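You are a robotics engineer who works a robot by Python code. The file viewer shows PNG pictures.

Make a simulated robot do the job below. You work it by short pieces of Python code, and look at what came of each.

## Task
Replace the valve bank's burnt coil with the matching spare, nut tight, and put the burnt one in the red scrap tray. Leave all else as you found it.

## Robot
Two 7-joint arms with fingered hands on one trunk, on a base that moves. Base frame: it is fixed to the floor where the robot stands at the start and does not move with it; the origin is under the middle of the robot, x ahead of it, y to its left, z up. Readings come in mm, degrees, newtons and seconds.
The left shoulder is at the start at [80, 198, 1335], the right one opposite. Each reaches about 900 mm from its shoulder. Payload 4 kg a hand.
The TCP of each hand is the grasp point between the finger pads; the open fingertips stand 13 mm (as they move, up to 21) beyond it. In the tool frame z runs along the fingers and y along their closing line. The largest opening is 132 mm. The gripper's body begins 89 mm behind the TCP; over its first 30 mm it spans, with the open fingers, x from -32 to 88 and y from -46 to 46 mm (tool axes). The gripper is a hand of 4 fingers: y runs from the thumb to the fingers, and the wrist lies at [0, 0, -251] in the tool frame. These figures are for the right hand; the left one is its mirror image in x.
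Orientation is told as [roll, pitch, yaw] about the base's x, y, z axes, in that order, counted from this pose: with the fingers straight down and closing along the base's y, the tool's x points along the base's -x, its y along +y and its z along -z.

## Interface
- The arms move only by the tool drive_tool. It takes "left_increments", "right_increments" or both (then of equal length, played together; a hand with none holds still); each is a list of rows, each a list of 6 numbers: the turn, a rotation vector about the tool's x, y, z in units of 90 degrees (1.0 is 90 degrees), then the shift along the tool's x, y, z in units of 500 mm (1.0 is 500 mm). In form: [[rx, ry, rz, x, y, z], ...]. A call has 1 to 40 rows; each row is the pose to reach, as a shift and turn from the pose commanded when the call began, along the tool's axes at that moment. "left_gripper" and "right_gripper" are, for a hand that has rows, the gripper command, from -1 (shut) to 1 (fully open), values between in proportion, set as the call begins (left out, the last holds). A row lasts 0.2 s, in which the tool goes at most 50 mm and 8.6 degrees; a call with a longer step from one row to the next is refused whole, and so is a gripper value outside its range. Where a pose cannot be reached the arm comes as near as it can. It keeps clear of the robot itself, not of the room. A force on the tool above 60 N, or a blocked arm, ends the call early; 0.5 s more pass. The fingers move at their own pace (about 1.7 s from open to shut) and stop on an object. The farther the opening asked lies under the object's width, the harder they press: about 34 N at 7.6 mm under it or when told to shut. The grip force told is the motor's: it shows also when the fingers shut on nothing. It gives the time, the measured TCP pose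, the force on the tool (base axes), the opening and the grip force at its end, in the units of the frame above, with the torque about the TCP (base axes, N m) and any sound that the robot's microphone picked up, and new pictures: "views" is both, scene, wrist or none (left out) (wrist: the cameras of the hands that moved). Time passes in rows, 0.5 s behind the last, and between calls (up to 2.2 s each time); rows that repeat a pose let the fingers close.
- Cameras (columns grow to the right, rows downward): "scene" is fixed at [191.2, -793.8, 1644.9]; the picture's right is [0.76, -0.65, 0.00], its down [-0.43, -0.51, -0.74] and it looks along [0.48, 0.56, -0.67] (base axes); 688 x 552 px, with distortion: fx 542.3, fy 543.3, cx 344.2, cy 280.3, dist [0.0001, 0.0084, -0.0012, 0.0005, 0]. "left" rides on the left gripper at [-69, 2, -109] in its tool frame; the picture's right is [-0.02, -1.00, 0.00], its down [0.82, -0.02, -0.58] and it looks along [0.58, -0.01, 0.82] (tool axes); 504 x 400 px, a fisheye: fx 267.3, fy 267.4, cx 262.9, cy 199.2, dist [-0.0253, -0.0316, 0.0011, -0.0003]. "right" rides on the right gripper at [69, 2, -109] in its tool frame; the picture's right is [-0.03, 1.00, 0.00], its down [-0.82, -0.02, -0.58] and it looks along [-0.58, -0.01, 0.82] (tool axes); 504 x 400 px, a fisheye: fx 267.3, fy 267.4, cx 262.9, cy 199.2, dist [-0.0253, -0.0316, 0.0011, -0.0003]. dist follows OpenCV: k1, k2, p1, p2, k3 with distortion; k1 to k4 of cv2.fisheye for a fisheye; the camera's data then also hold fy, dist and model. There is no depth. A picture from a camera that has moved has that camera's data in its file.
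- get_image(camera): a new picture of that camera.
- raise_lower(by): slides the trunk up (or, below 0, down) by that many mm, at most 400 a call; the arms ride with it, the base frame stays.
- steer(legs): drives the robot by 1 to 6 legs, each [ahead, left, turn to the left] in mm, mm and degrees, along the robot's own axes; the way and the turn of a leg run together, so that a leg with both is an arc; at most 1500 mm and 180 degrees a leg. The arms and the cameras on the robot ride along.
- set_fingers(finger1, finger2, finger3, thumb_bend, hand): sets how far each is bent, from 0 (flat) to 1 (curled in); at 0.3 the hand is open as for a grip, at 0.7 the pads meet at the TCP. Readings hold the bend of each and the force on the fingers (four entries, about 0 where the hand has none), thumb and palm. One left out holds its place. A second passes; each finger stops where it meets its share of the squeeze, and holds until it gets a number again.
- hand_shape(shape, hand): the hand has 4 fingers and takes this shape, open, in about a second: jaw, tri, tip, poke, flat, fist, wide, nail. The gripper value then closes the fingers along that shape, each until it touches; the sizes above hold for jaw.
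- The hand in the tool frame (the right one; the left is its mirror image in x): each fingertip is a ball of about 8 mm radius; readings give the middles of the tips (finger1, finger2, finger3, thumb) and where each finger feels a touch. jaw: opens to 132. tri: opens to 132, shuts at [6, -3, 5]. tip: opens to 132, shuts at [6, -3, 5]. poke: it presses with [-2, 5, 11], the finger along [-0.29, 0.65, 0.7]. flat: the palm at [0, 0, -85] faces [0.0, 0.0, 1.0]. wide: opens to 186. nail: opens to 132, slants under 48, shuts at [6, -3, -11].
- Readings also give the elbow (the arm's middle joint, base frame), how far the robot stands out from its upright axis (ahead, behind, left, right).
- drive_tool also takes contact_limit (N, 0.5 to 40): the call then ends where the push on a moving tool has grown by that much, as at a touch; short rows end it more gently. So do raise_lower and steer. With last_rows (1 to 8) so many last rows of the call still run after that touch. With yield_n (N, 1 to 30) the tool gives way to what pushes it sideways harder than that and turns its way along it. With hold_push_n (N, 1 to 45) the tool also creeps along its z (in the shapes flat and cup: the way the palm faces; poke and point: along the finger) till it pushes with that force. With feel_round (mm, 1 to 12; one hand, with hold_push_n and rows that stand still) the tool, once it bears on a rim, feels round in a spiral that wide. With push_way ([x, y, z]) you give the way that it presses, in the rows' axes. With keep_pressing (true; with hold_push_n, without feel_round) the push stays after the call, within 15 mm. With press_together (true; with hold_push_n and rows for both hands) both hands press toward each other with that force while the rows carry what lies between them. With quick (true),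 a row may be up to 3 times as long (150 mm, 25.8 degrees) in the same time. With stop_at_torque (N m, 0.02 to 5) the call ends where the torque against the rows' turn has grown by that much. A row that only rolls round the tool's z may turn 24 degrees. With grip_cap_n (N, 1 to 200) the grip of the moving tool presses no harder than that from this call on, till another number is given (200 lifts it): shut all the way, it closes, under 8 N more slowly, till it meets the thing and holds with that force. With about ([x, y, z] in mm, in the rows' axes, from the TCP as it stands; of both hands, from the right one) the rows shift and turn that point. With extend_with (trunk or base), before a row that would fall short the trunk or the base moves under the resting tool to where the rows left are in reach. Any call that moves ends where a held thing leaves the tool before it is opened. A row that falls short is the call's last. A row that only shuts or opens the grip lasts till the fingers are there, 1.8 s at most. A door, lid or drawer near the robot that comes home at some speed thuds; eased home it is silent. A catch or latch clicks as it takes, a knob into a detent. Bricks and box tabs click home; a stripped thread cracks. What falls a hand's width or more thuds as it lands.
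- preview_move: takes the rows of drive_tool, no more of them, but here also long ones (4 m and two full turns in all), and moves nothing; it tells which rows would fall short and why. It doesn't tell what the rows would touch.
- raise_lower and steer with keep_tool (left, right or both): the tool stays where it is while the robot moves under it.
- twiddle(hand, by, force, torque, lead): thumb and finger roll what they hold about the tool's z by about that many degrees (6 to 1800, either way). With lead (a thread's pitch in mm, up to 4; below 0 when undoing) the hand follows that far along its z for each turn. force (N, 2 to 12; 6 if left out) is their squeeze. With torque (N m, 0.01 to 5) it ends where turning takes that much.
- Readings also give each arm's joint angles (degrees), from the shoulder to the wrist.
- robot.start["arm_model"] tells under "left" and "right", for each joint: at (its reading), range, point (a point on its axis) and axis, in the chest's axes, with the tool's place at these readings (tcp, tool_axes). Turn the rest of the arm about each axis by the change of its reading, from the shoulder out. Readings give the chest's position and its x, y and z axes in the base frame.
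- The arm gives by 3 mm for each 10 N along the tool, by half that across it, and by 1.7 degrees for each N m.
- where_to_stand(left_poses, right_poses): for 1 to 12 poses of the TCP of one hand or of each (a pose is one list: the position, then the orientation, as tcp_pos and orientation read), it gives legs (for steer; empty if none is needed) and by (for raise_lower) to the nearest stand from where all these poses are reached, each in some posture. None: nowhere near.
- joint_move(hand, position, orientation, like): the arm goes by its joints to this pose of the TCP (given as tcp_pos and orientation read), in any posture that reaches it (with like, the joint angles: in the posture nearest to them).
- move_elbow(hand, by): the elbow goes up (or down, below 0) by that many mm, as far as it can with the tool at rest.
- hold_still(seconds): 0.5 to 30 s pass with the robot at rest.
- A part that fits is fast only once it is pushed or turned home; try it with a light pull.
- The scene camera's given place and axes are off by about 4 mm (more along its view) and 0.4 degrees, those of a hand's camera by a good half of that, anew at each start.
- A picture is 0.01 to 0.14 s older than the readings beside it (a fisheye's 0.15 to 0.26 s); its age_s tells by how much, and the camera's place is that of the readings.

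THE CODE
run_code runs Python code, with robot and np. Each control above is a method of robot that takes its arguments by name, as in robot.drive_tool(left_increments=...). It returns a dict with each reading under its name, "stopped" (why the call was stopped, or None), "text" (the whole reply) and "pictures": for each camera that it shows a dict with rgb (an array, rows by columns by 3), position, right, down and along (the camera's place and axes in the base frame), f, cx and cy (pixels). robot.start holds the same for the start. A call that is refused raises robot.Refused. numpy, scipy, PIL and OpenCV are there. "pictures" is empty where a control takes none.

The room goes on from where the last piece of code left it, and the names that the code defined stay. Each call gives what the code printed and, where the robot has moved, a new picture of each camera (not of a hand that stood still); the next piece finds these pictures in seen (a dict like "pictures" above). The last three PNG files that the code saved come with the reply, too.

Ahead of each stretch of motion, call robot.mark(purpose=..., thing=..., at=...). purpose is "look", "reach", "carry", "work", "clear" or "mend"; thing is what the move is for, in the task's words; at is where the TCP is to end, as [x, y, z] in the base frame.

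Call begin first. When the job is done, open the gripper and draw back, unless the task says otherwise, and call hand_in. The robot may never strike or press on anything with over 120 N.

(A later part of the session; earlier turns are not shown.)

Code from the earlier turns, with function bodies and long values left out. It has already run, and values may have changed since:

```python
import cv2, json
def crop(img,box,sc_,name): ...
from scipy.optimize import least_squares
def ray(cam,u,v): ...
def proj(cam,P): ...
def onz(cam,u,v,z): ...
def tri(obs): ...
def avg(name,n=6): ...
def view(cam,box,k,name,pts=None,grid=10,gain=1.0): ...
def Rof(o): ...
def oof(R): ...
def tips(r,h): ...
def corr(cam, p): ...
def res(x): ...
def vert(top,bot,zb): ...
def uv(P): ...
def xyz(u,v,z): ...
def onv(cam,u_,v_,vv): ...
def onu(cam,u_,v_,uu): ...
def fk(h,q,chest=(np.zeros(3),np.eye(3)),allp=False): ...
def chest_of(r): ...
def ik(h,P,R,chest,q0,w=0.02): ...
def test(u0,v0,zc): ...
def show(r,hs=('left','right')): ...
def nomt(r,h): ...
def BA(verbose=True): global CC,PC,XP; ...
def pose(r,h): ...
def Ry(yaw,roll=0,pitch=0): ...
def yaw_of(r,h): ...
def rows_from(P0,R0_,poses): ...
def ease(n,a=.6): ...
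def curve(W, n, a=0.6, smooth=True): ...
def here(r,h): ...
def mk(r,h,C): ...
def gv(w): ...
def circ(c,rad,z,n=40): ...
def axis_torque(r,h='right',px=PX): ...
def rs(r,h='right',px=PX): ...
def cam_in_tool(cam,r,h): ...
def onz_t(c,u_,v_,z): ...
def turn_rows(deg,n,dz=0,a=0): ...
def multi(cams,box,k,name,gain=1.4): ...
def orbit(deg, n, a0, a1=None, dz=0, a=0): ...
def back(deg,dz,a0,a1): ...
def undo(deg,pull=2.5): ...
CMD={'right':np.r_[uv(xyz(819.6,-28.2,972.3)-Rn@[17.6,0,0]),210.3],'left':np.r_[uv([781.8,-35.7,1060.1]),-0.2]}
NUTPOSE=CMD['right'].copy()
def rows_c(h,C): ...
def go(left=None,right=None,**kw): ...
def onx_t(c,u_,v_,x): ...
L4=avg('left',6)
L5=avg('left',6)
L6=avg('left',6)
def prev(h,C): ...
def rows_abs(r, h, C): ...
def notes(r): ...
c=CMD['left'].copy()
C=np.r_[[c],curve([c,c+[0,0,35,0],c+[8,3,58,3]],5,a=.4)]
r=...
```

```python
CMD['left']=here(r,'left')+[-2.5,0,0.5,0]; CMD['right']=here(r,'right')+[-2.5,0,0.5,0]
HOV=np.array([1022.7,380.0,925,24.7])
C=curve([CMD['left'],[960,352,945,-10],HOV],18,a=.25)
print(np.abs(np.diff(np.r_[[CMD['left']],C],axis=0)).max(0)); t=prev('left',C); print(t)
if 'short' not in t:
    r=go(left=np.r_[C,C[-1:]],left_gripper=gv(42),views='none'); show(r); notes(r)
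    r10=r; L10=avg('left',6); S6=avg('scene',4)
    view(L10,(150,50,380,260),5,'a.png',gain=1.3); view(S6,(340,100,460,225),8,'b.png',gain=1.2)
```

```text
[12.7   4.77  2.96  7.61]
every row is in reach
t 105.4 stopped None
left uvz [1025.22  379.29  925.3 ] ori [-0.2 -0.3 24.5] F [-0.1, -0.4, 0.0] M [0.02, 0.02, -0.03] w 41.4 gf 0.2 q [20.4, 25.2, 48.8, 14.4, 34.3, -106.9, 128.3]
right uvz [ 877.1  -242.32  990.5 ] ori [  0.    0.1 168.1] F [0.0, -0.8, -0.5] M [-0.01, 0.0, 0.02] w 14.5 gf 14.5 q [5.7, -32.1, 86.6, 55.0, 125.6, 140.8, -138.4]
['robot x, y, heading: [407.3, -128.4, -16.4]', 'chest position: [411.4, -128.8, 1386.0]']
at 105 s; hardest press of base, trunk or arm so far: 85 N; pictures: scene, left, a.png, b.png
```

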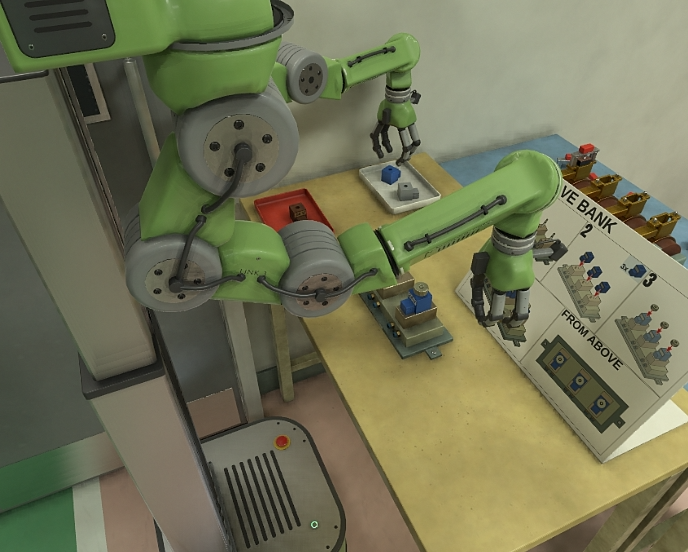

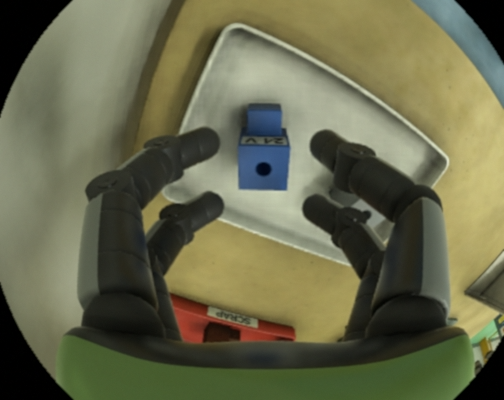

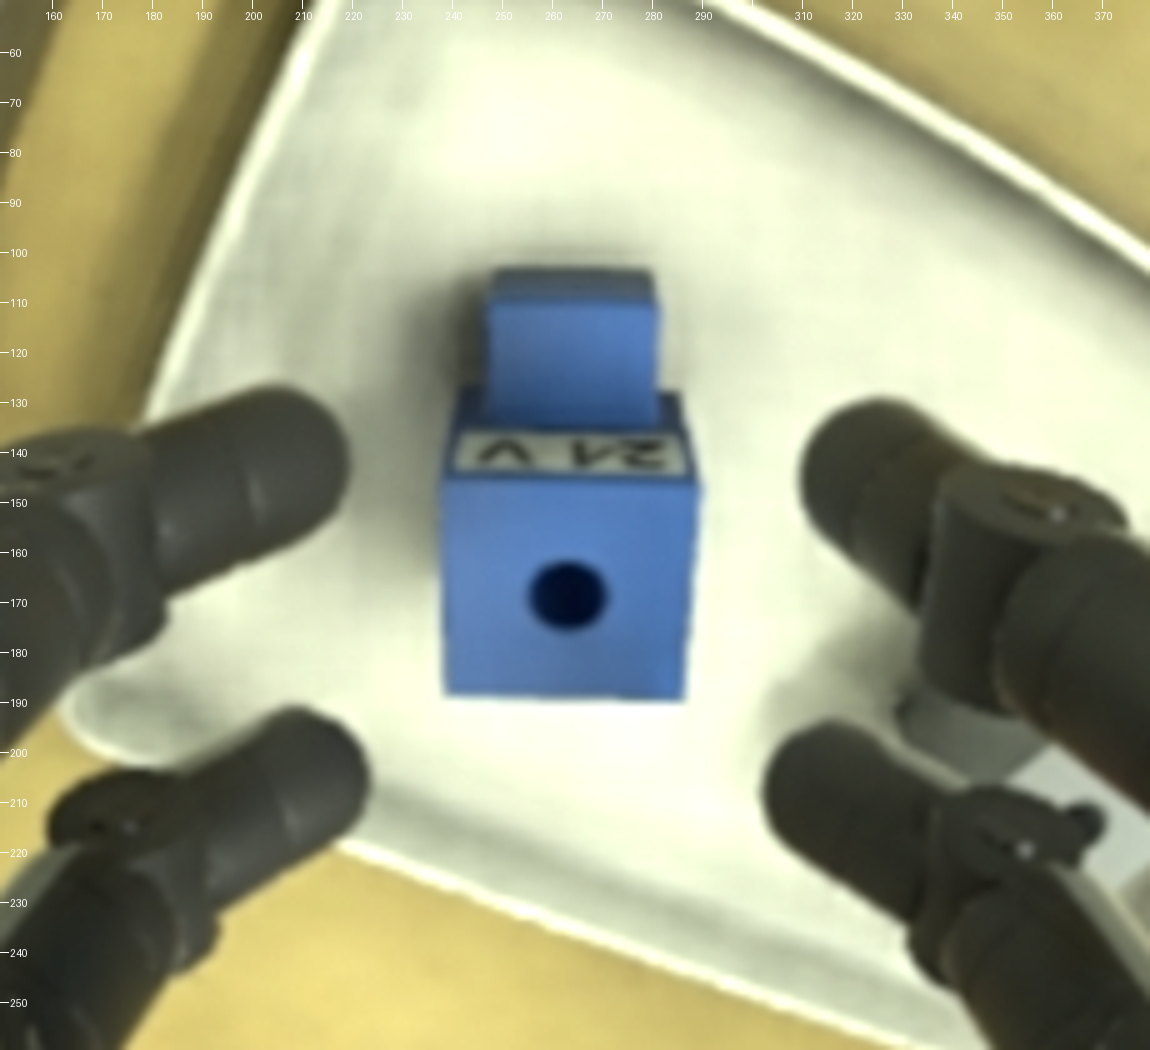

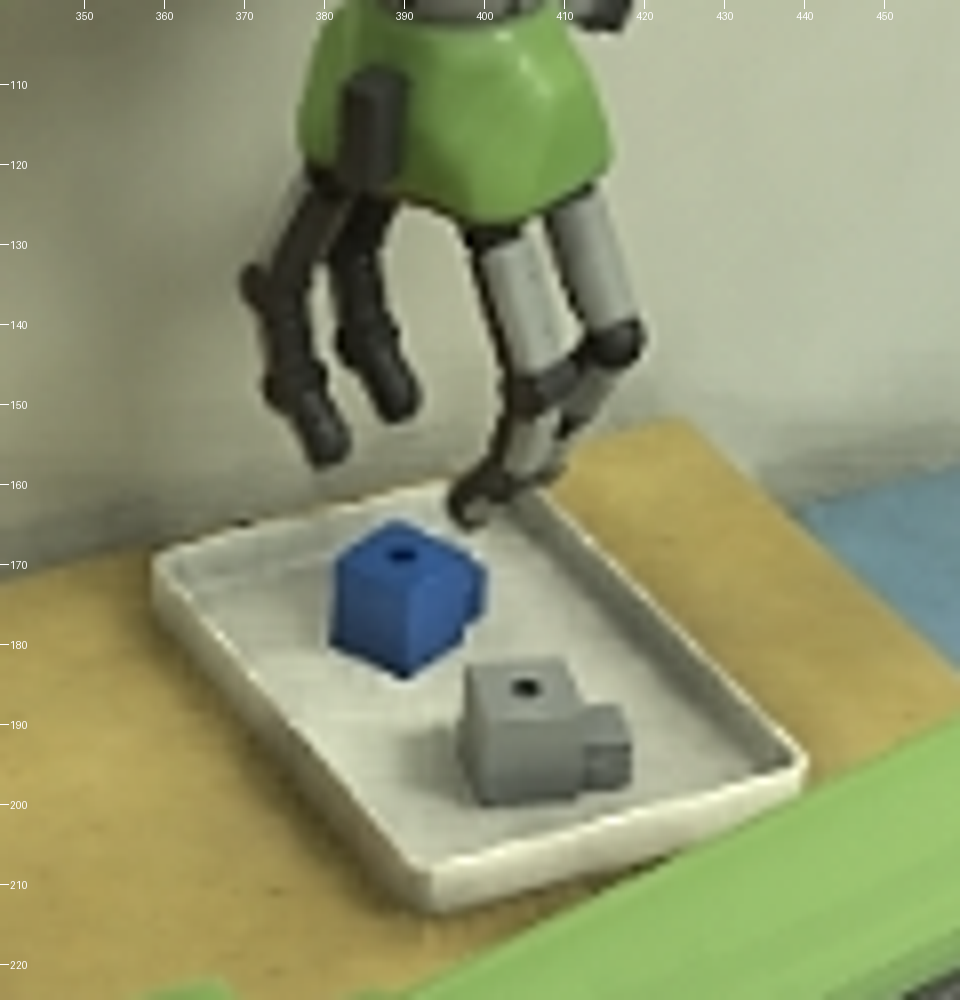

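```python
TL_={**L10,'position':np.array([-69,2,-109.]),'right':np.array([-0.0245,-0.9997,0]),'down':np.array([0.8164,-0.0201,-0.5773]),'along':np.array([0.5771,-0.0141,0.8166])}
TCL=corr(TL_,PC['l'])
def coilpose(cs,z,hole=None):
    P=np.array([onz_t(TCL,*p,z) for p in cs])[:,:2]   # front-left, front-right, back-left, back-right in the picture
    c=P.mean(0); ex=(P[2]+P[3]-P[0]-P[1])/2; ey=(P[0]+P[2]-P[1]-P[3])/2
    print('centre',c,'size',np.linalg.norm(ex).round(2),np.linalg.norm(ey).round(2),'ang %.2f %.2f'%(np.degrees(np.arctan2(ex[1],ex[0])),np.degrees(np.arctan2(-ey[0],ey[1]))),'hole',None if hole is None else onz_t(TCL,*hole,z)[:2])
    return c
print('burnt in hand'); coilpose([(226.5,193.5),(301.7,194.5),(231.2,247),(295,247.5)],-16.5,(263.3,223.4))
print('burnt before grip (L4)'); coilpose([(229,192),(302.3,192.7),(232,245.7),(295.5,246.3)],-16.5,(264.5,221.5))
print('burnt from 68 above (L3)'); coilpose([(240,135.2),(288,135.7),(240.3,177.2),(285,177.7)],51.5)
print('spare'); coilpose([(237.5,145.2),(289.5,146),(238.3,188.6),(286.2,189.6)],38.5,(263,168.7))
print('rim',[onz_t(TCL,*p,925-873) for p in [(213,53),(200,82),(190,105),(180,130)]])
print('grey hole',onz_t(TCL,366,214.5,38.5),onz_t(TCL,351,205,38.5),onz_t(TCL,329,191,72.5))
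```

```text
burnt in hand
centre [10.88 -0.48] size 31.27 31.12 ang -0.62 -0.71 hole [11.11 -0.36]
burnt before grip (L4)
centre [10.02 -0.94] size 31.23 30.52 ang -0.03 -0.77 hole [ 9.99 -0.86]
burnt from 68 above (L3)
centre [11.84 -0.29] size 31.23 30.74 ang 0.24 -0.77 hole None
spare
centre [13.14 -0.06] size 30.98 31.14 ang 0.07 -0.26 hole [13.5  -0.15]
rim [array([-56.94,  30.63,  52.  ]), array([-38.98,  39.02,  52.  ]), array([-24.34,  46.24,  52.  ]), array([-7.55, 54.49, 52.  ])]
grey hole [ 48.57 -77.18  38.5 ] [ 40.11 -63.05  38.5 ] [ 51.01 -55.43  72.5 ]
at 105 s; hardest press of base, trunk or arm so far: 85 N; pictures: none, as the robot has not moved
```

```python
PICK=HOV+[-1.8*.908,-1.8*.418,-55,0.0]
C=curve([CMD['left'],PICK+[0,0,35,0],PICK],7,a=.5)
t=prev('left',C); print(t)
if 'short' not in t:
    robot.mark(purpose='reach',thing='blue spare coil',at=xyz(*PICK[:3]).tolist())
    r=go(left=np.r_[C,C[-1:]],views='none'); show(r); notes(r); print(r['left_finger forces'])
    L11=avg('left',5); multi([L4,L11],(190,110,340,260),5,'a.png',gain=1.3)
```

```text
every row is in reach
t 107.2 stopped None
left uvz [1023.38  378.13  871.7 ] ori [-0.2 -0.2 24.5] F [-0.4, -0.5, -0.5] M [0.04, -0.01, -0.01] w 41.4 gf 0.0 q [20.3, 28.8, 38.0, 14.5, 29.8, -97.1, 123.8]
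right uvz [ 877.01 -242.34  990.5 ] ori [  0.    0.1 168.1] F [0.1, 0.2, -0.3] M [0.03, 0.01, -0.02] w 14.5 gf 13.9 q [5.7, -32.1, 86.6, 55.1, 125.6, 140.8, -138.4]
['robot x, y, heading: [407.3, -128.4, -16.4]', 'chest position: [411.3, -128.8, 1386.0]']
[0.0, 0.0, 0.0, 0.0, 0.0, 0.1]
at 107 s; hardest press of base, trunk or arm so far: 85 N; pictures: scene, left, a.png
```

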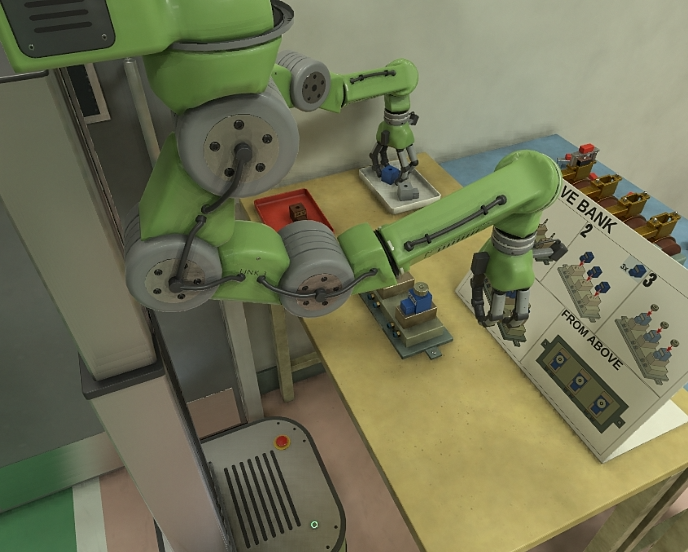

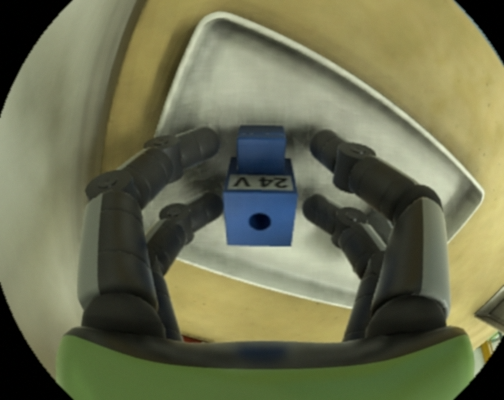

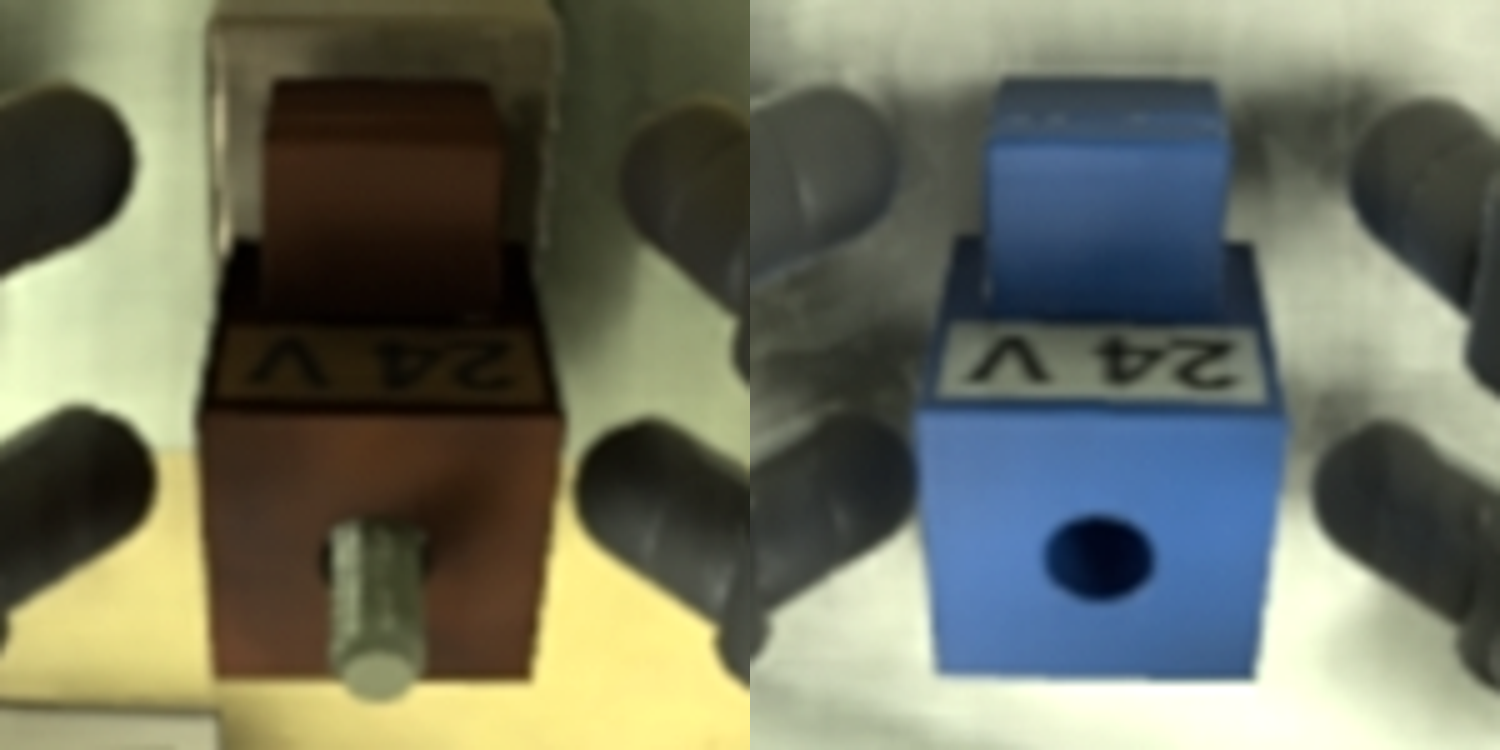

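```python
robot.mark(purpose='reach',thing='blue spare coil',at=xyz(*PICK[:3]).tolist())
r=go(left=np.array([PICK]*3),left_gripper=-1,grip_cap_n=24,views='none'); show(r,['left']); print(r['left_finger forces'],r.get('left_touch'),r['left_mean force'])
L12=avg('left',4); multi([L6,L12],(190,110,340,260),5,'a.png',gain=1.3)
off=uv(r['left_tcp_pos'])-PICK[:3]; print(off)
ABOVE=np.array([808.3,-27.4,1000,-180])
up=np.array([PICK+[0,0,z,0] for z in (4,14,30)])
C=np.r_[up,curve([up[-1],up[-1]+[-15,-10,45,-12],[905,170,1015,-105],[815,-15,1020,-172],ABOVE],30,a=.15)]
print(np.abs(np.diff(np.r_[[CMD['left']],C],axis=0)).max(0)); t=prev('left',C); print(t); print(C[::3])
```

```text
t 109.0 stopped None
left uvz [1023.18  378.07  871.3 ] ori [-0.2 -0.2 24.5] F [0.6, 0.2, 0.1] M [-0.01, -0.02, -0.02] w 21.1 gf 23.9 q [20.3, 28.6, 38.0, 14.6, 29.8, -97.1, 123.8]
[22.0, 21.5, 21.0, 0.0, 22.5, 0.0] [[-19.1, 13.1, 4.4], [18.4, 17.0, 5.7], [18.2, -15.0, 5.4], [-17.8, -9.3, 4.4]] [-0.13, -0.01, 0.26]
[ 2.12 -1.18  1.3 ]
[ 8.87 18.23 20.77  7.84]
every row is in reach
[[1021.07  379.25  874.     24.7 ]
 [1013.93  374.13  920.77   18.89]
 [ 996.7   348.09  946.75    1.04]
 [ 979.7   316.56  962.01  -18.2 ]
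 [ 961.41  281.22  975.93  -39.3 ]
 [ 941.6   242.08  989.1   -62.02]
 [ 919.62  198.33 1001.11  -85.49]
 [ 895.88  150.61 1010.63 -108.57]
 [ 870.66   99.35 1016.46 -130.27]
 [ 844.46   45.58 1018.05 -150.12]
 [ 820.68   -3.06 1015.83 -168.34]]
at 109 s; hardest press of base, trunk or arm so far: 85 N; pictures: scene, left, a.png
```

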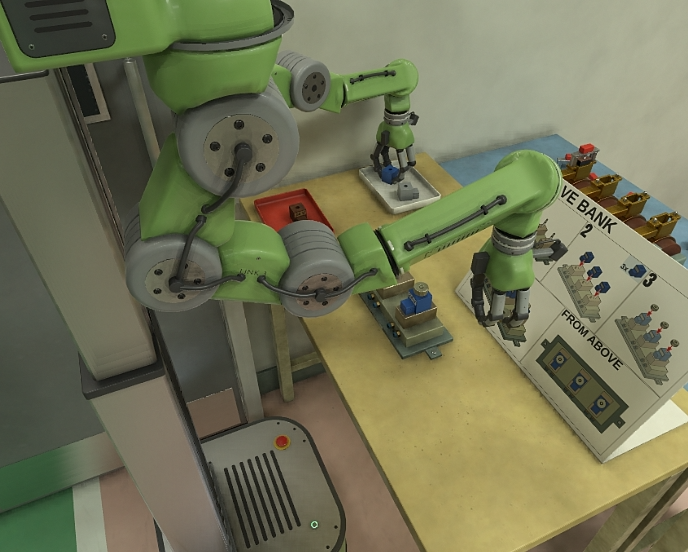

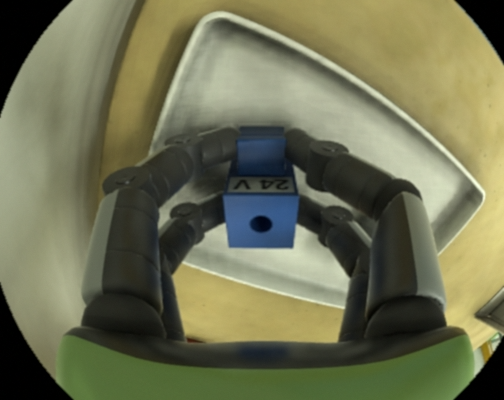

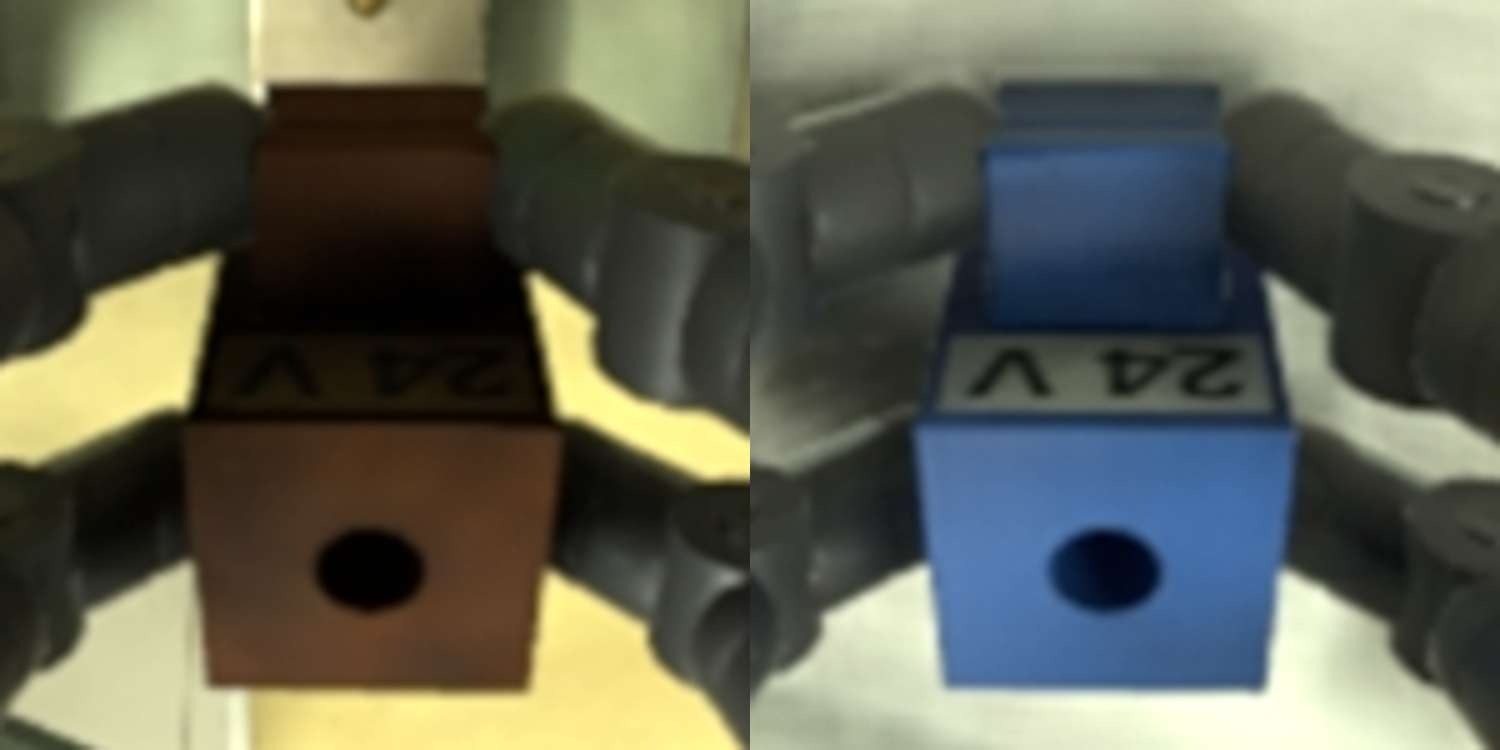

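```python
ABOVE=np.array([806.0,-25.5,1001,-180])
C=np.r_[up,curve([up[-1],up[-1]+[-15,-10,45,-12],[905,170,1015,-105],[813,-13,1018,-172],ABOVE],30,a=.15)]
t=prev('left',C); print(t)
if 'short' not in t:
    robot.mark(purpose='carry',thing='blue spare coil',at=xyz(808,-26.5,934).tolist())
    r=go(left=np.r_[C,C[-1:],C[-1:]],views='none'); show(r); notes(r); print(r['left_finger forces'])
    L13=avg('left',6); R7=avg('right',5)
    multi([L6,L13],(200,50,330,255),5,'a.png',gain=1.2); view(R7,(20,150,170,320),6,'b.png',gain=1.3)
```

```text
every row is in reach
t 116.9 stopped None
left uvz [ 806.26  -26.75 1002.  ] ori [  0.1   0.3 180.2] F [0.0, 0.0, -1.9] M [0.0, 0.0, -0.02] w 21.1 gf 23.9 q [-35.9, -31.5, 85.5, 57.8, 57.6, -144.9, 3.9]
right uvz [ 876.55 -242.58  992.9 ] ori [ -0.1   0.1 168.1] F [-0.1, -0.1, 0.0] M [-0.01, 0.03, 0.0] w 14.5 gf 13.8 q [5.7, -32.0, 87.1, 54.2, 125.9, 140.3, -138.0]
['robot x, y, heading: [407.3, -128.4, -16.4]', 'chest position: [409.7, -128.3, 1386.1]']
[21.8, 21.5, 21.6, 0.1, 22.0, 0.1]
at 117 s; hardest press of base, trunk or arm so far: 85 N; pictures: scene, left, a.png, b.png
```

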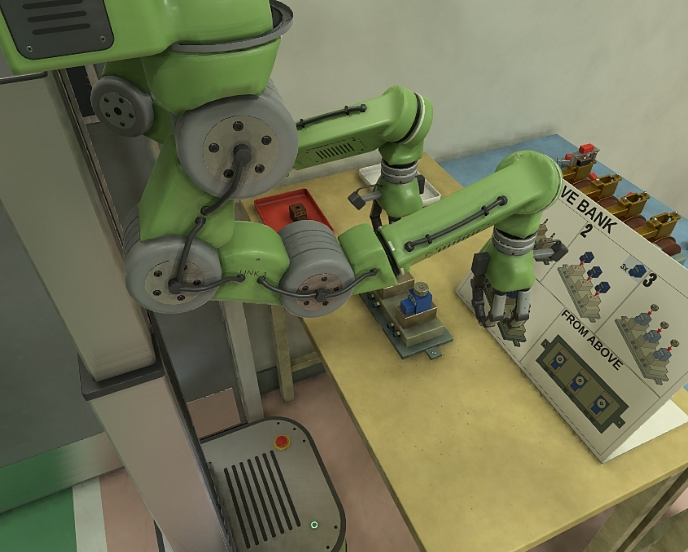

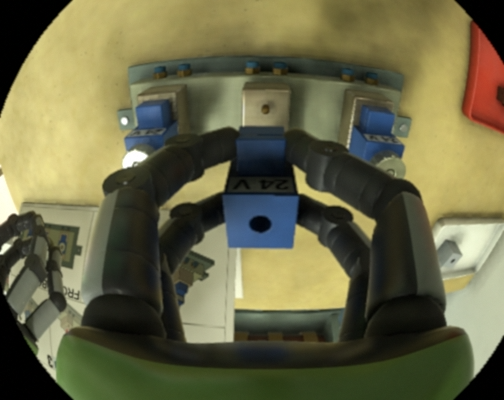

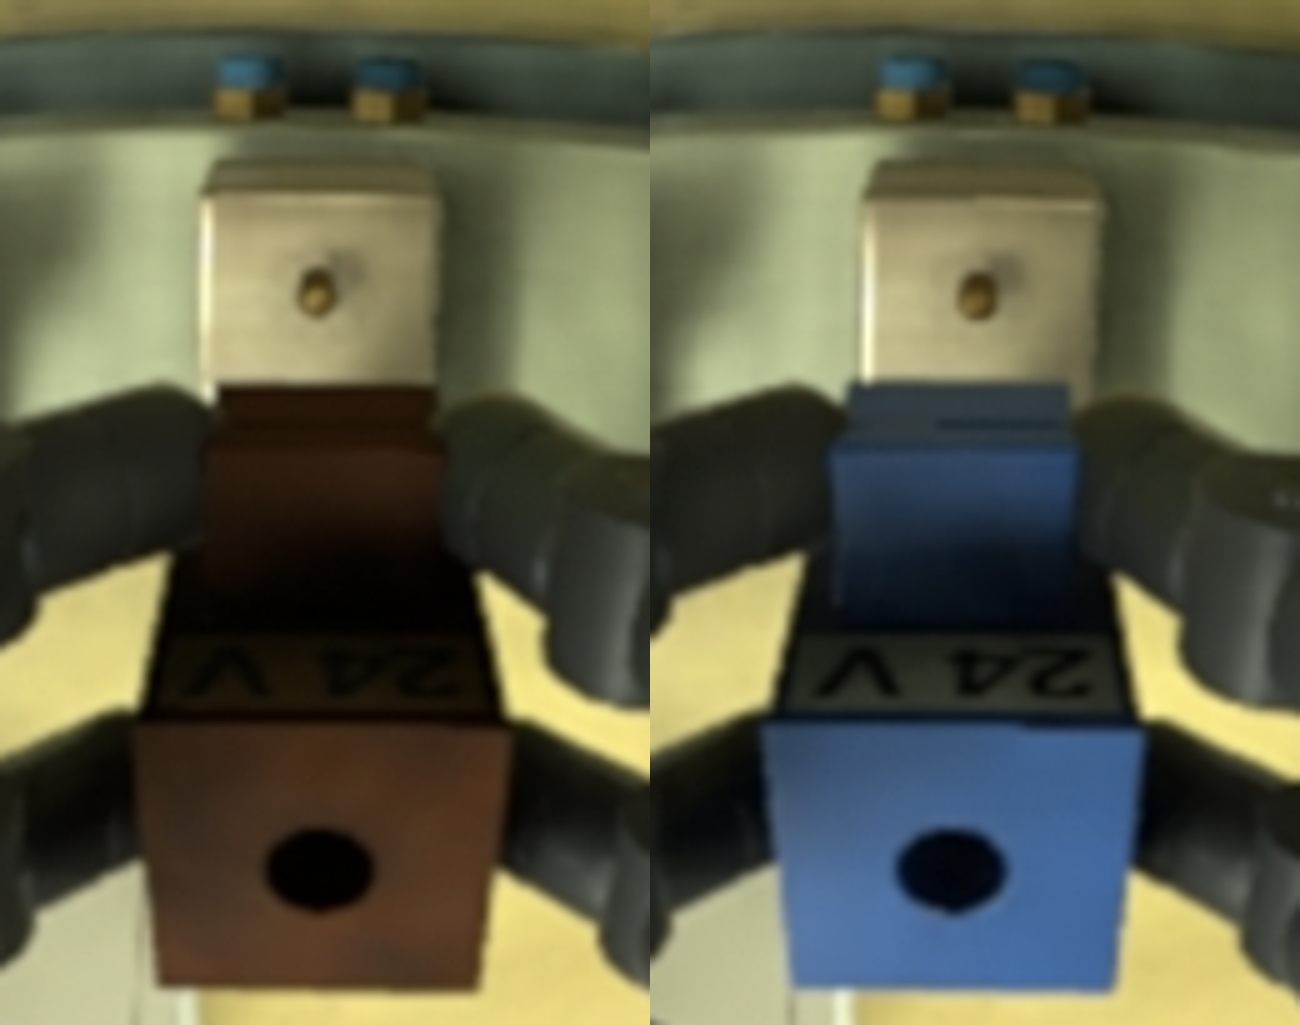

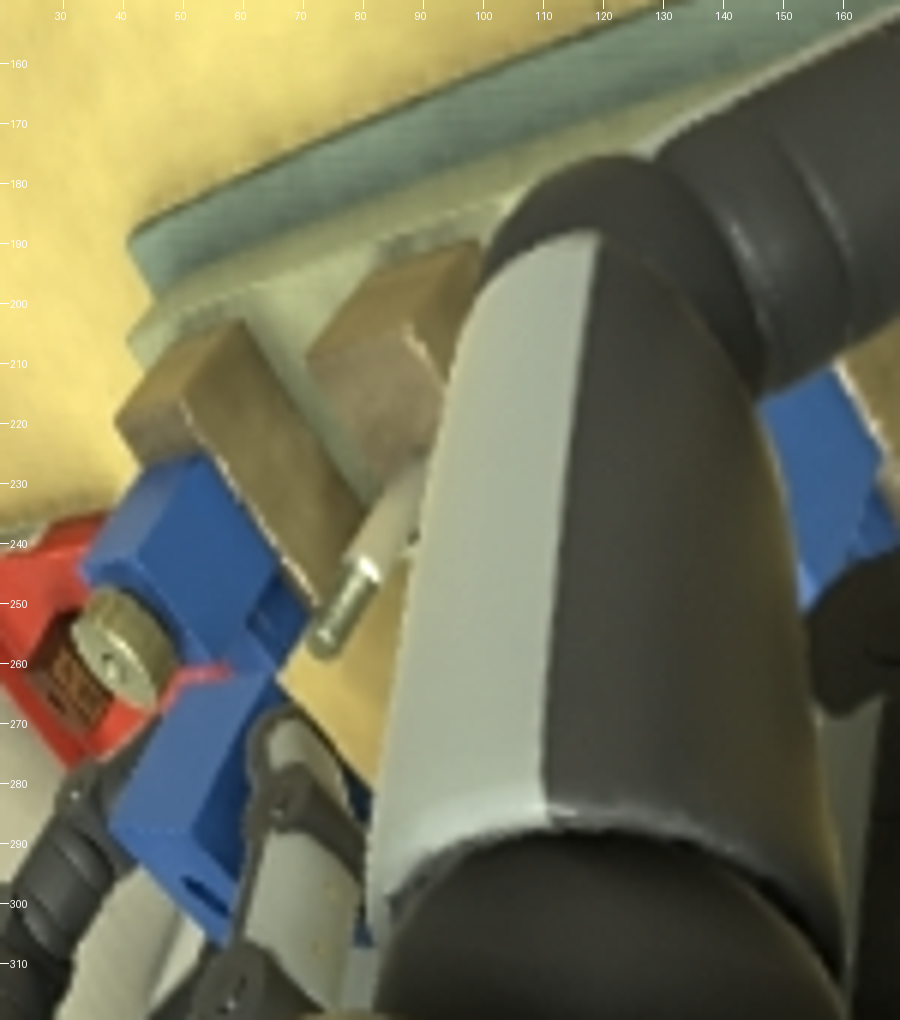

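```python
def track(A,B,p,hw=9):
    a=cv2.cvtColor(A['rgb'],cv2.COLOR_RGB2GRAY); b=cv2.cvtColor(B['rgb'],cv2.COLOR_RGB2GRAY); k=8
    x,y=int(round(p[0])),int(round(p[1])); m=7
    T=cv2.resize(a[y-hw:y+hw+1,x-hw:x+hw+1],None,fx=k,fy=k,interpolation=cv2.INTER_CUBIC)
    I=cv2.resize(b[y-hw-m:y+hw+m+1,x-hw-m:x+hw+m+1],None,fx=k,fy=k,interpolation=cv2.INTER_CUBIC)
    sc_=cv2.matchTemplate(I,T,cv2.TM_CCOEFF_NORMED); _,v,_,l=cv2.minMaxLoc(sc_); return np.array(l)/k-m,v
feat=[((263,108),921),((242,87),916.5),((286,88),916.5),((250,66),876),((277,66),876),((159,73),876),((181,70),876),((344,73),876),((369,78),876),((122,122),858),((400,126),858),((127,68),859.5),((400,73),859.5),((140,108),938),((390,113),938),((236,214),850),((464,126),873)]
c6=corr(L6,PC['l']); P3=[];Q=[]
for p,z in feat:
    d,v=track(L6,L13,p); 
    if v>.9: P3.append(onz(c6,*p,z)); Q.append(np.array(p)+d)
    print(p,d,round(v,2))
P3=np.array(P3);Q=np.array(Q)
f=least_squares(lambda x:(proj(corr(c6,x),P3)-Q).ravel(),np.zeros(6),loss='soft_l1',f_scale=.3); print(f.x,np.abs(f.fun).mean())
c13=corr(c6,f.x)
def at_range(c,p,ztool):   # point of the held coil seen at pixel p, at tool height ztool
    Pt=onz_t(TCL,*p,ztool); loc=np.array([(Pt-TCL['position'])@TCL[k] for k in ('right','down','along')])
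    return uv(c['position']+loc[0]*c['right']+loc[1]*c['down']+loc[2]*c['along'])
dh,v=track(L6,L13,(263.3,223.4),13); dc,v2=track(L6,L13,(264.5,133),26); print(dh,v,dc,v2)
print('hole',at_range(c6,(263.3,223.4),-16.5),at_range(c13,np.array((263.3,223.4))+dh,-16.5))
multi([L6,L13],(228,118,300,150),9,'a.png',gain=2.0)
print('hand tilt now',uv(onz_t(c13,263,199,900)-c13['position'])-uv(onz_t(c6,263,199,900)-c6['position']))
```

```text
(263, 108) [2.12 0.75] 0.99
(242, 87) [2.25 1.12] 0.97
(286, 88) [2.5  0.75] 0.98
(250, 66) [2.5  0.25] 0.98
(277, 66) [2.38 0.38] 0.97
(159, 73) [ 2.5  -0.62] 0.98
(181, 70) [ 2.5  -0.38] 0.98
(344, 73) [2.25 1.38] 0.95
(369, 78) [2.12 1.25] 0.98
(122, 122) [ 2.25 -1.38] 0.98
(400, 126) [1.75 1.38] 0.92
(127, 68) [ 2.  -0.5] 0.96
(400, 73) [2.38 1.5 ] 0.99
(140, 108) [ 2.25 -0.12] 0.96
(390, 113) [1.88 1.62] 0.93
(236, 214) [-2.88  1.62] 0.9
(464, 126) [1.5  1.25] 0.99
[-0.31 -0.26 -0.47 -0.2  -1.4  -0.88] 0.16080272420702446
[-3.62  0.12] 0.9902852177619934 [ 2.12 -0.5 ] 0.9640054702758789
hole [ 820.27  -26.88 1021.25] [ 819.26  -29.19 1021.6 ]
hand tilt now [ 1.72 -1.16  0.09]
at 117 s; hardest press of base, trunk or arm so far: 85 N; pictures: a.png
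```

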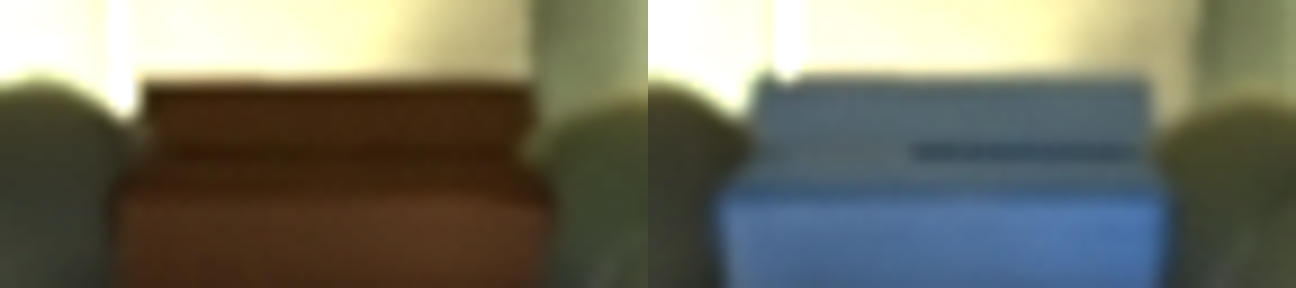

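```python
AL=ABOVE+[0.9,2.6,0,-0.35]
robot.mark(purpose='carry',thing='blue spare coil',at=xyz(808,-25,934).tolist())
C=np.array([ABOVE+(AL-ABOVE)*k+[0,0,-z,0] for k,z in ((.5,2),(1,5),(1,9),(1,13))]+[AL+[0,0,-z,0] for z in np.arange(17,71.1,4.5)])
r=go(left=C,contact_limit=6,views='none'); show(r,['left']); notes(r); print(r['left_finger forces'],C[-1])
L14=avg('left',5); multi([L5,L14],(190,90,340,265),5,'a.png',gain=1.3)
```

```text
STOPPED stopped in row 13 (left hand): the force on the tool changed by as much as was asked; the commanded pose now lies on the row's line, as far along as the tool got
t 119.9 stopped stopped in row 13 (left hand): the force on the tool changed by as much as was asked; the commanded pose now lies on the row's line, as far along as the tool got
left uvz [808.82 -26.62 960.8 ] ori [  0.4   0.3 179.7] F [-0.5, -2.4, -1.4] M [0.0, 0.01, -0.01] w 21.3 gf 23.3 q [-35.5, -29.6, 77.0, 60.6, 52.0, -137.2, -2.8]
['robot x, y, heading: [407.3, -128.4, -16.5]', 'chest position: [410.0, -129.3, 1386.3]']
[22.3, 23.1, 21.8, 0.1, 21.3, 0.1] [ 806.9   -22.9   930.   -180.35]
at 120 s; hardest press of base, trunk or arm so far: 85 N; pictures: scene, left, a.png
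```

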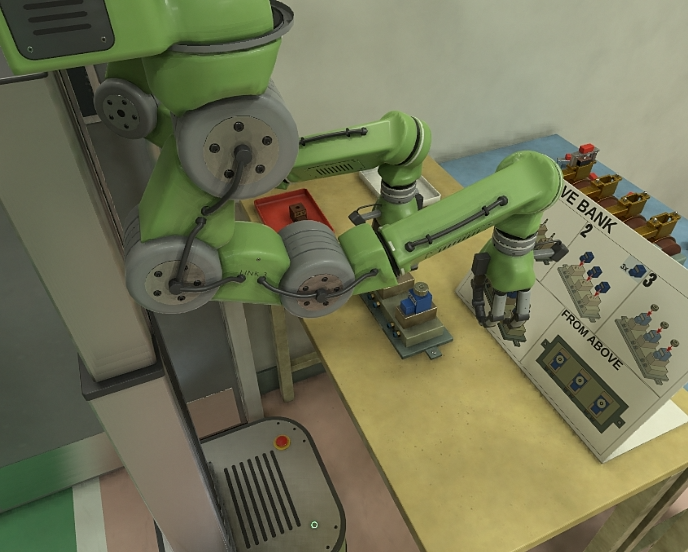

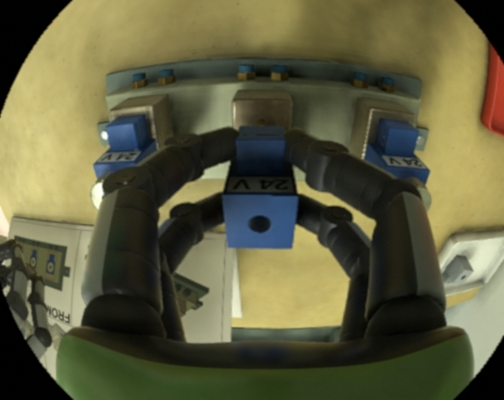

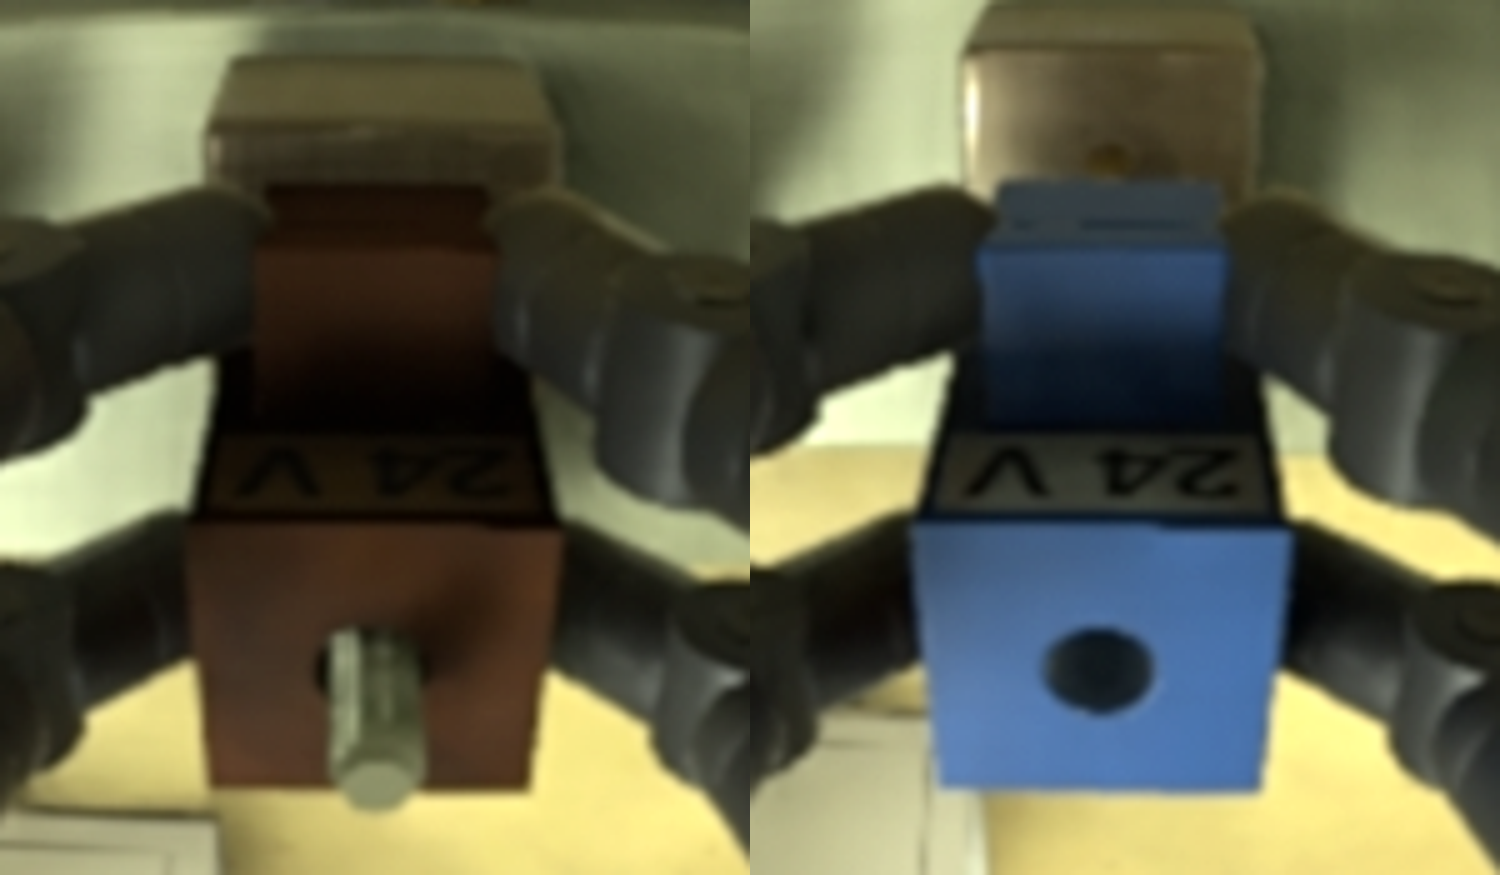

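```python
CMD['left']=np.r_[AL[:2],960,AL[3]]
c=CMD['left']+[0,-0.7,0,0]
C=np.array([c+[0,0,-z,0] for z in (3,7,11,14,17,20,22.5,25,27,29,31)])
r=go(left=C,contact_limit=7,views='none'); show(r,['left']); notes(r); print(r['left_finger forces'])
L15=avg('left',5); multi([L5,L15],(190,90,340,265),5,'a.png',gain=1.3)
```

```text
t 122.4 stopped None
left uvz [809.96 -25.87 932.3 ] ori [  0.4   0.2 179.7] F [-2.7, -1.1, 5.0] M [-0.02, 0.01, -0.05] w 21.3 gf 24.2 q [-35.4, -27.9, 71.3, 61.3, 47.9, -131.3, -7.0]
['robot x, y, heading: [407.3, -128.4, -16.4]', 'chest position: [407.4, -128.8, 1386.8]']
[22.4, 23.3, 22.1, 0.0, 22.0, 0.0]
at 122 s; hardest press of base, trunk or arm so far: 85 N; pictures: scene, left, a.png
```

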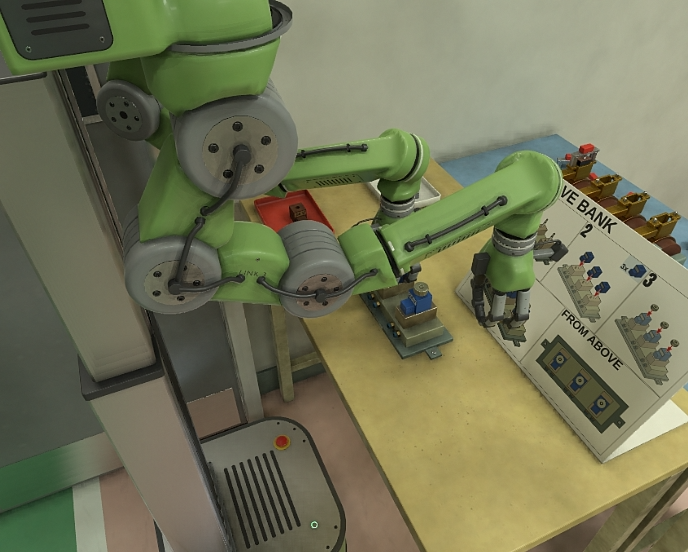

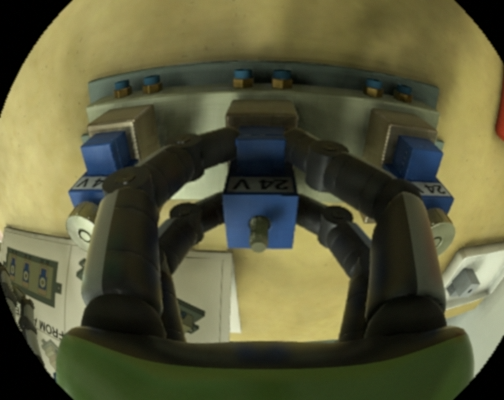

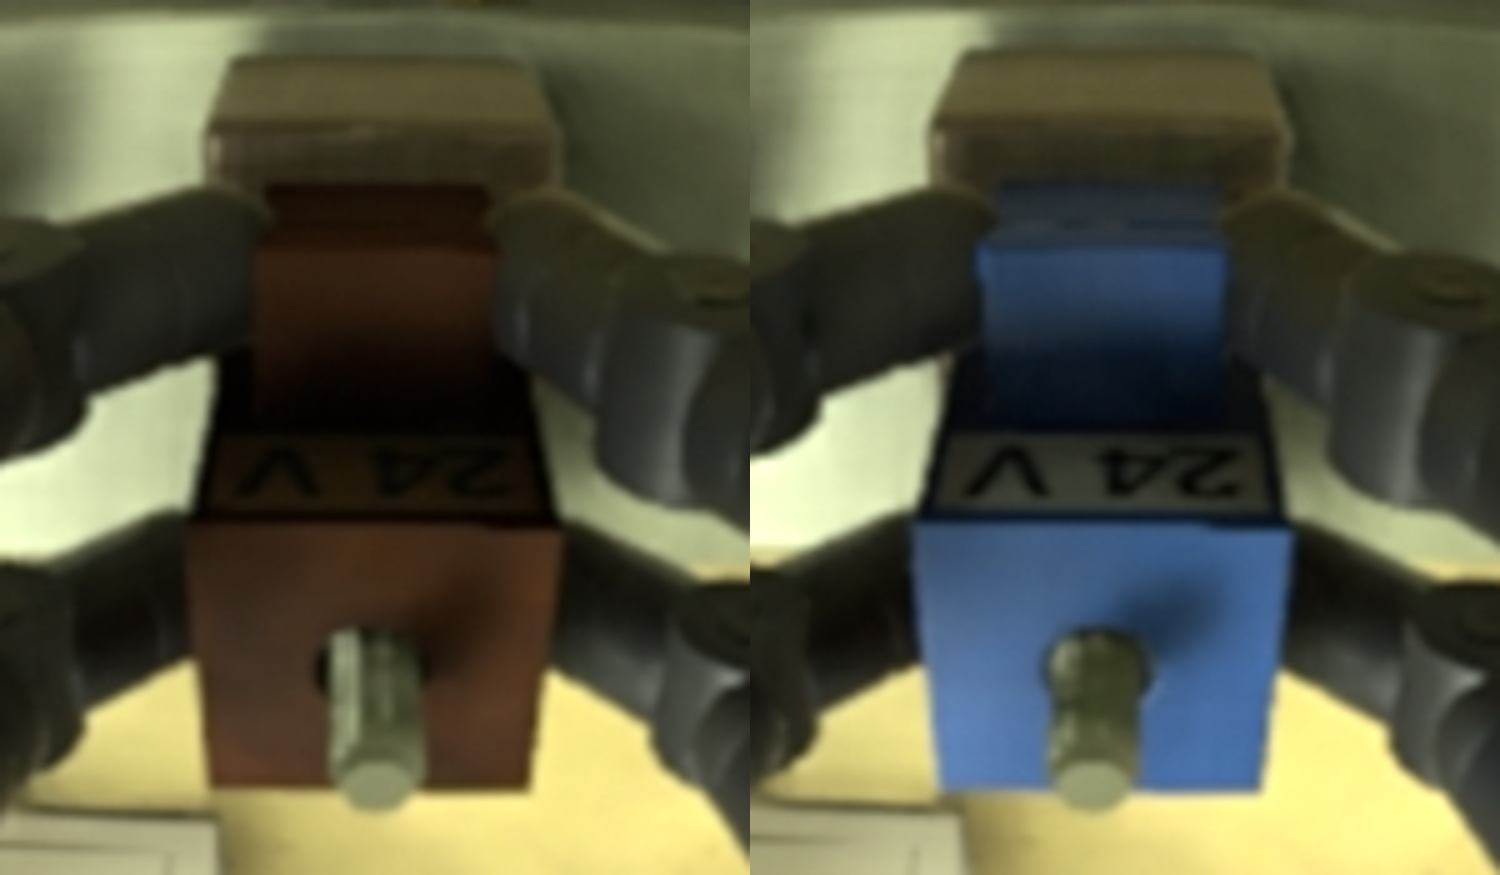

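```python
c=CMD['left'].copy()
CLa=np.r_[[c,c+[0,0,1,0]],curve([c+[0,0,1,0],c+[0,0,75,0],[835,70,1015,-176],[885,190,1015,-165]],16,a=.4)]
CMD['right']=np.r_[uv(np.mean([rr['right_tcp_pos'] for rr in (r,r10)],0)),168.1]; print(CMD['right'],NUTPOSE)
NH=NUTPOSE+[0,0,20,0]
CRa=curve([CMD['right'],[850,-170,1008,182],[808,-50,1010,207],NH],15,a=.5)
CRa=np.r_[np.repeat([CMD['right']],8,0),CRa,CRa[-1:],CRa[-1:]]
CLa=np.r_[CLa,np.repeat(CLa[-1:],len(CRa)-len(CLa),0)]
print(np.c_[CLa,CRa,np.linalg.norm((CLa-CRa)[:,:2],axis=1)])
print(robot.preview_move(left_increments=rows_c('left',CLa),right_increments=rows_c('right',CRa))['text'].split('\n')[0])
```

```text
[ 875.78 -242.6   991.1   168.1 ] [804.4  -37.08 972.3  210.3 ]
[[ 806.9   -23.6   929.   -180.35  875.78 -242.6   991.1   168.1   229.58]
 [ 806.9   -23.6   930.   -180.35  875.78 -242.6   991.1   168.1   229.58]
 [ 806.9   -23.6   940.98 -180.35  875.78 -242.6   991.1   168.1   229.58]
 [ 806.9   -23.6   953.03 -180.35  875.78 -242.6   991.1   168.1   229.58]
 [ 807.07  -23.04  967.03 -180.32  875.78 -242.6   991.1   168.1   230.06]
 [ 807.96  -20.06  983.25 -180.19  875.78 -242.6   991.1   168.1   232.65]
 [ 811.21   -9.23  998.55 -179.68  875.78 -242.6   991.1   168.1   242.14]
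 [ 816.99   10.   1007.12 -178.79  875.78 -242.6   991.1   168.1   259.36]
 [ 823.85   32.65 1010.55 -177.71  873.14 -235.18  992.83  169.52  272.33]
 [ 831.68   56.32 1012.6  -176.33  870.08 -226.54  994.84  171.18  285.45]
 [ 840.12   79.83 1013.96 -174.7   866.22 -215.69  997.36  173.25  296.67]
 [ 848.78  102.15 1014.61 -172.9   861.35 -201.96 1000.32  175.9   304.36]
 [ 857.    122.52 1014.89 -171.14  855.43 -185.22 1003.41  179.17  307.75]
 [ 864.36  140.47 1015.   -169.54  848.71 -166.16 1005.93  182.97  307.03]
 [ 870.75  155.79 1015.   -168.14  841.53 -145.76 1007.64  187.11  302.97]
 [ 876.14  168.74 1015.   -166.95  834.27 -125.05 1008.62  191.38  296.75]
 [ 880.78  179.86 1015.   -165.93  827.29 -105.11 1009.08  195.52  289.95]
 [ 885.    190.   1015.   -165.    820.95  -86.94 1009.    199.32  284.25]
 [ 885.    190.   1015.   -165.    815.53  -71.32 1008.28  202.6   270.4 ]
 [ 885.    190.   1015.   -165.    811.16  -58.6  1006.9   205.31  259.34]
 [ 885.    190.   1015.   -165.    807.89  -48.81 1004.04  207.45  250.95]
 [ 885.    190.   1015.   -165.    805.71  -41.77  998.73  209.1   244.96]
 [ 885.    190.   1015.   -165.    804.4   -37.08  992.3   210.3   240.96]
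 [ 885.    190.   1015.   -165.    804.4   -37.08  992.3   210.3   240.96]
 [ 885.    190.   1015.   -165.    804.4   -37.08  992.3   210.3   240.96]]
every row is in reach
at 122 s; hardest press of base, trunk or arm so far: 85 N; pictures: scene
```

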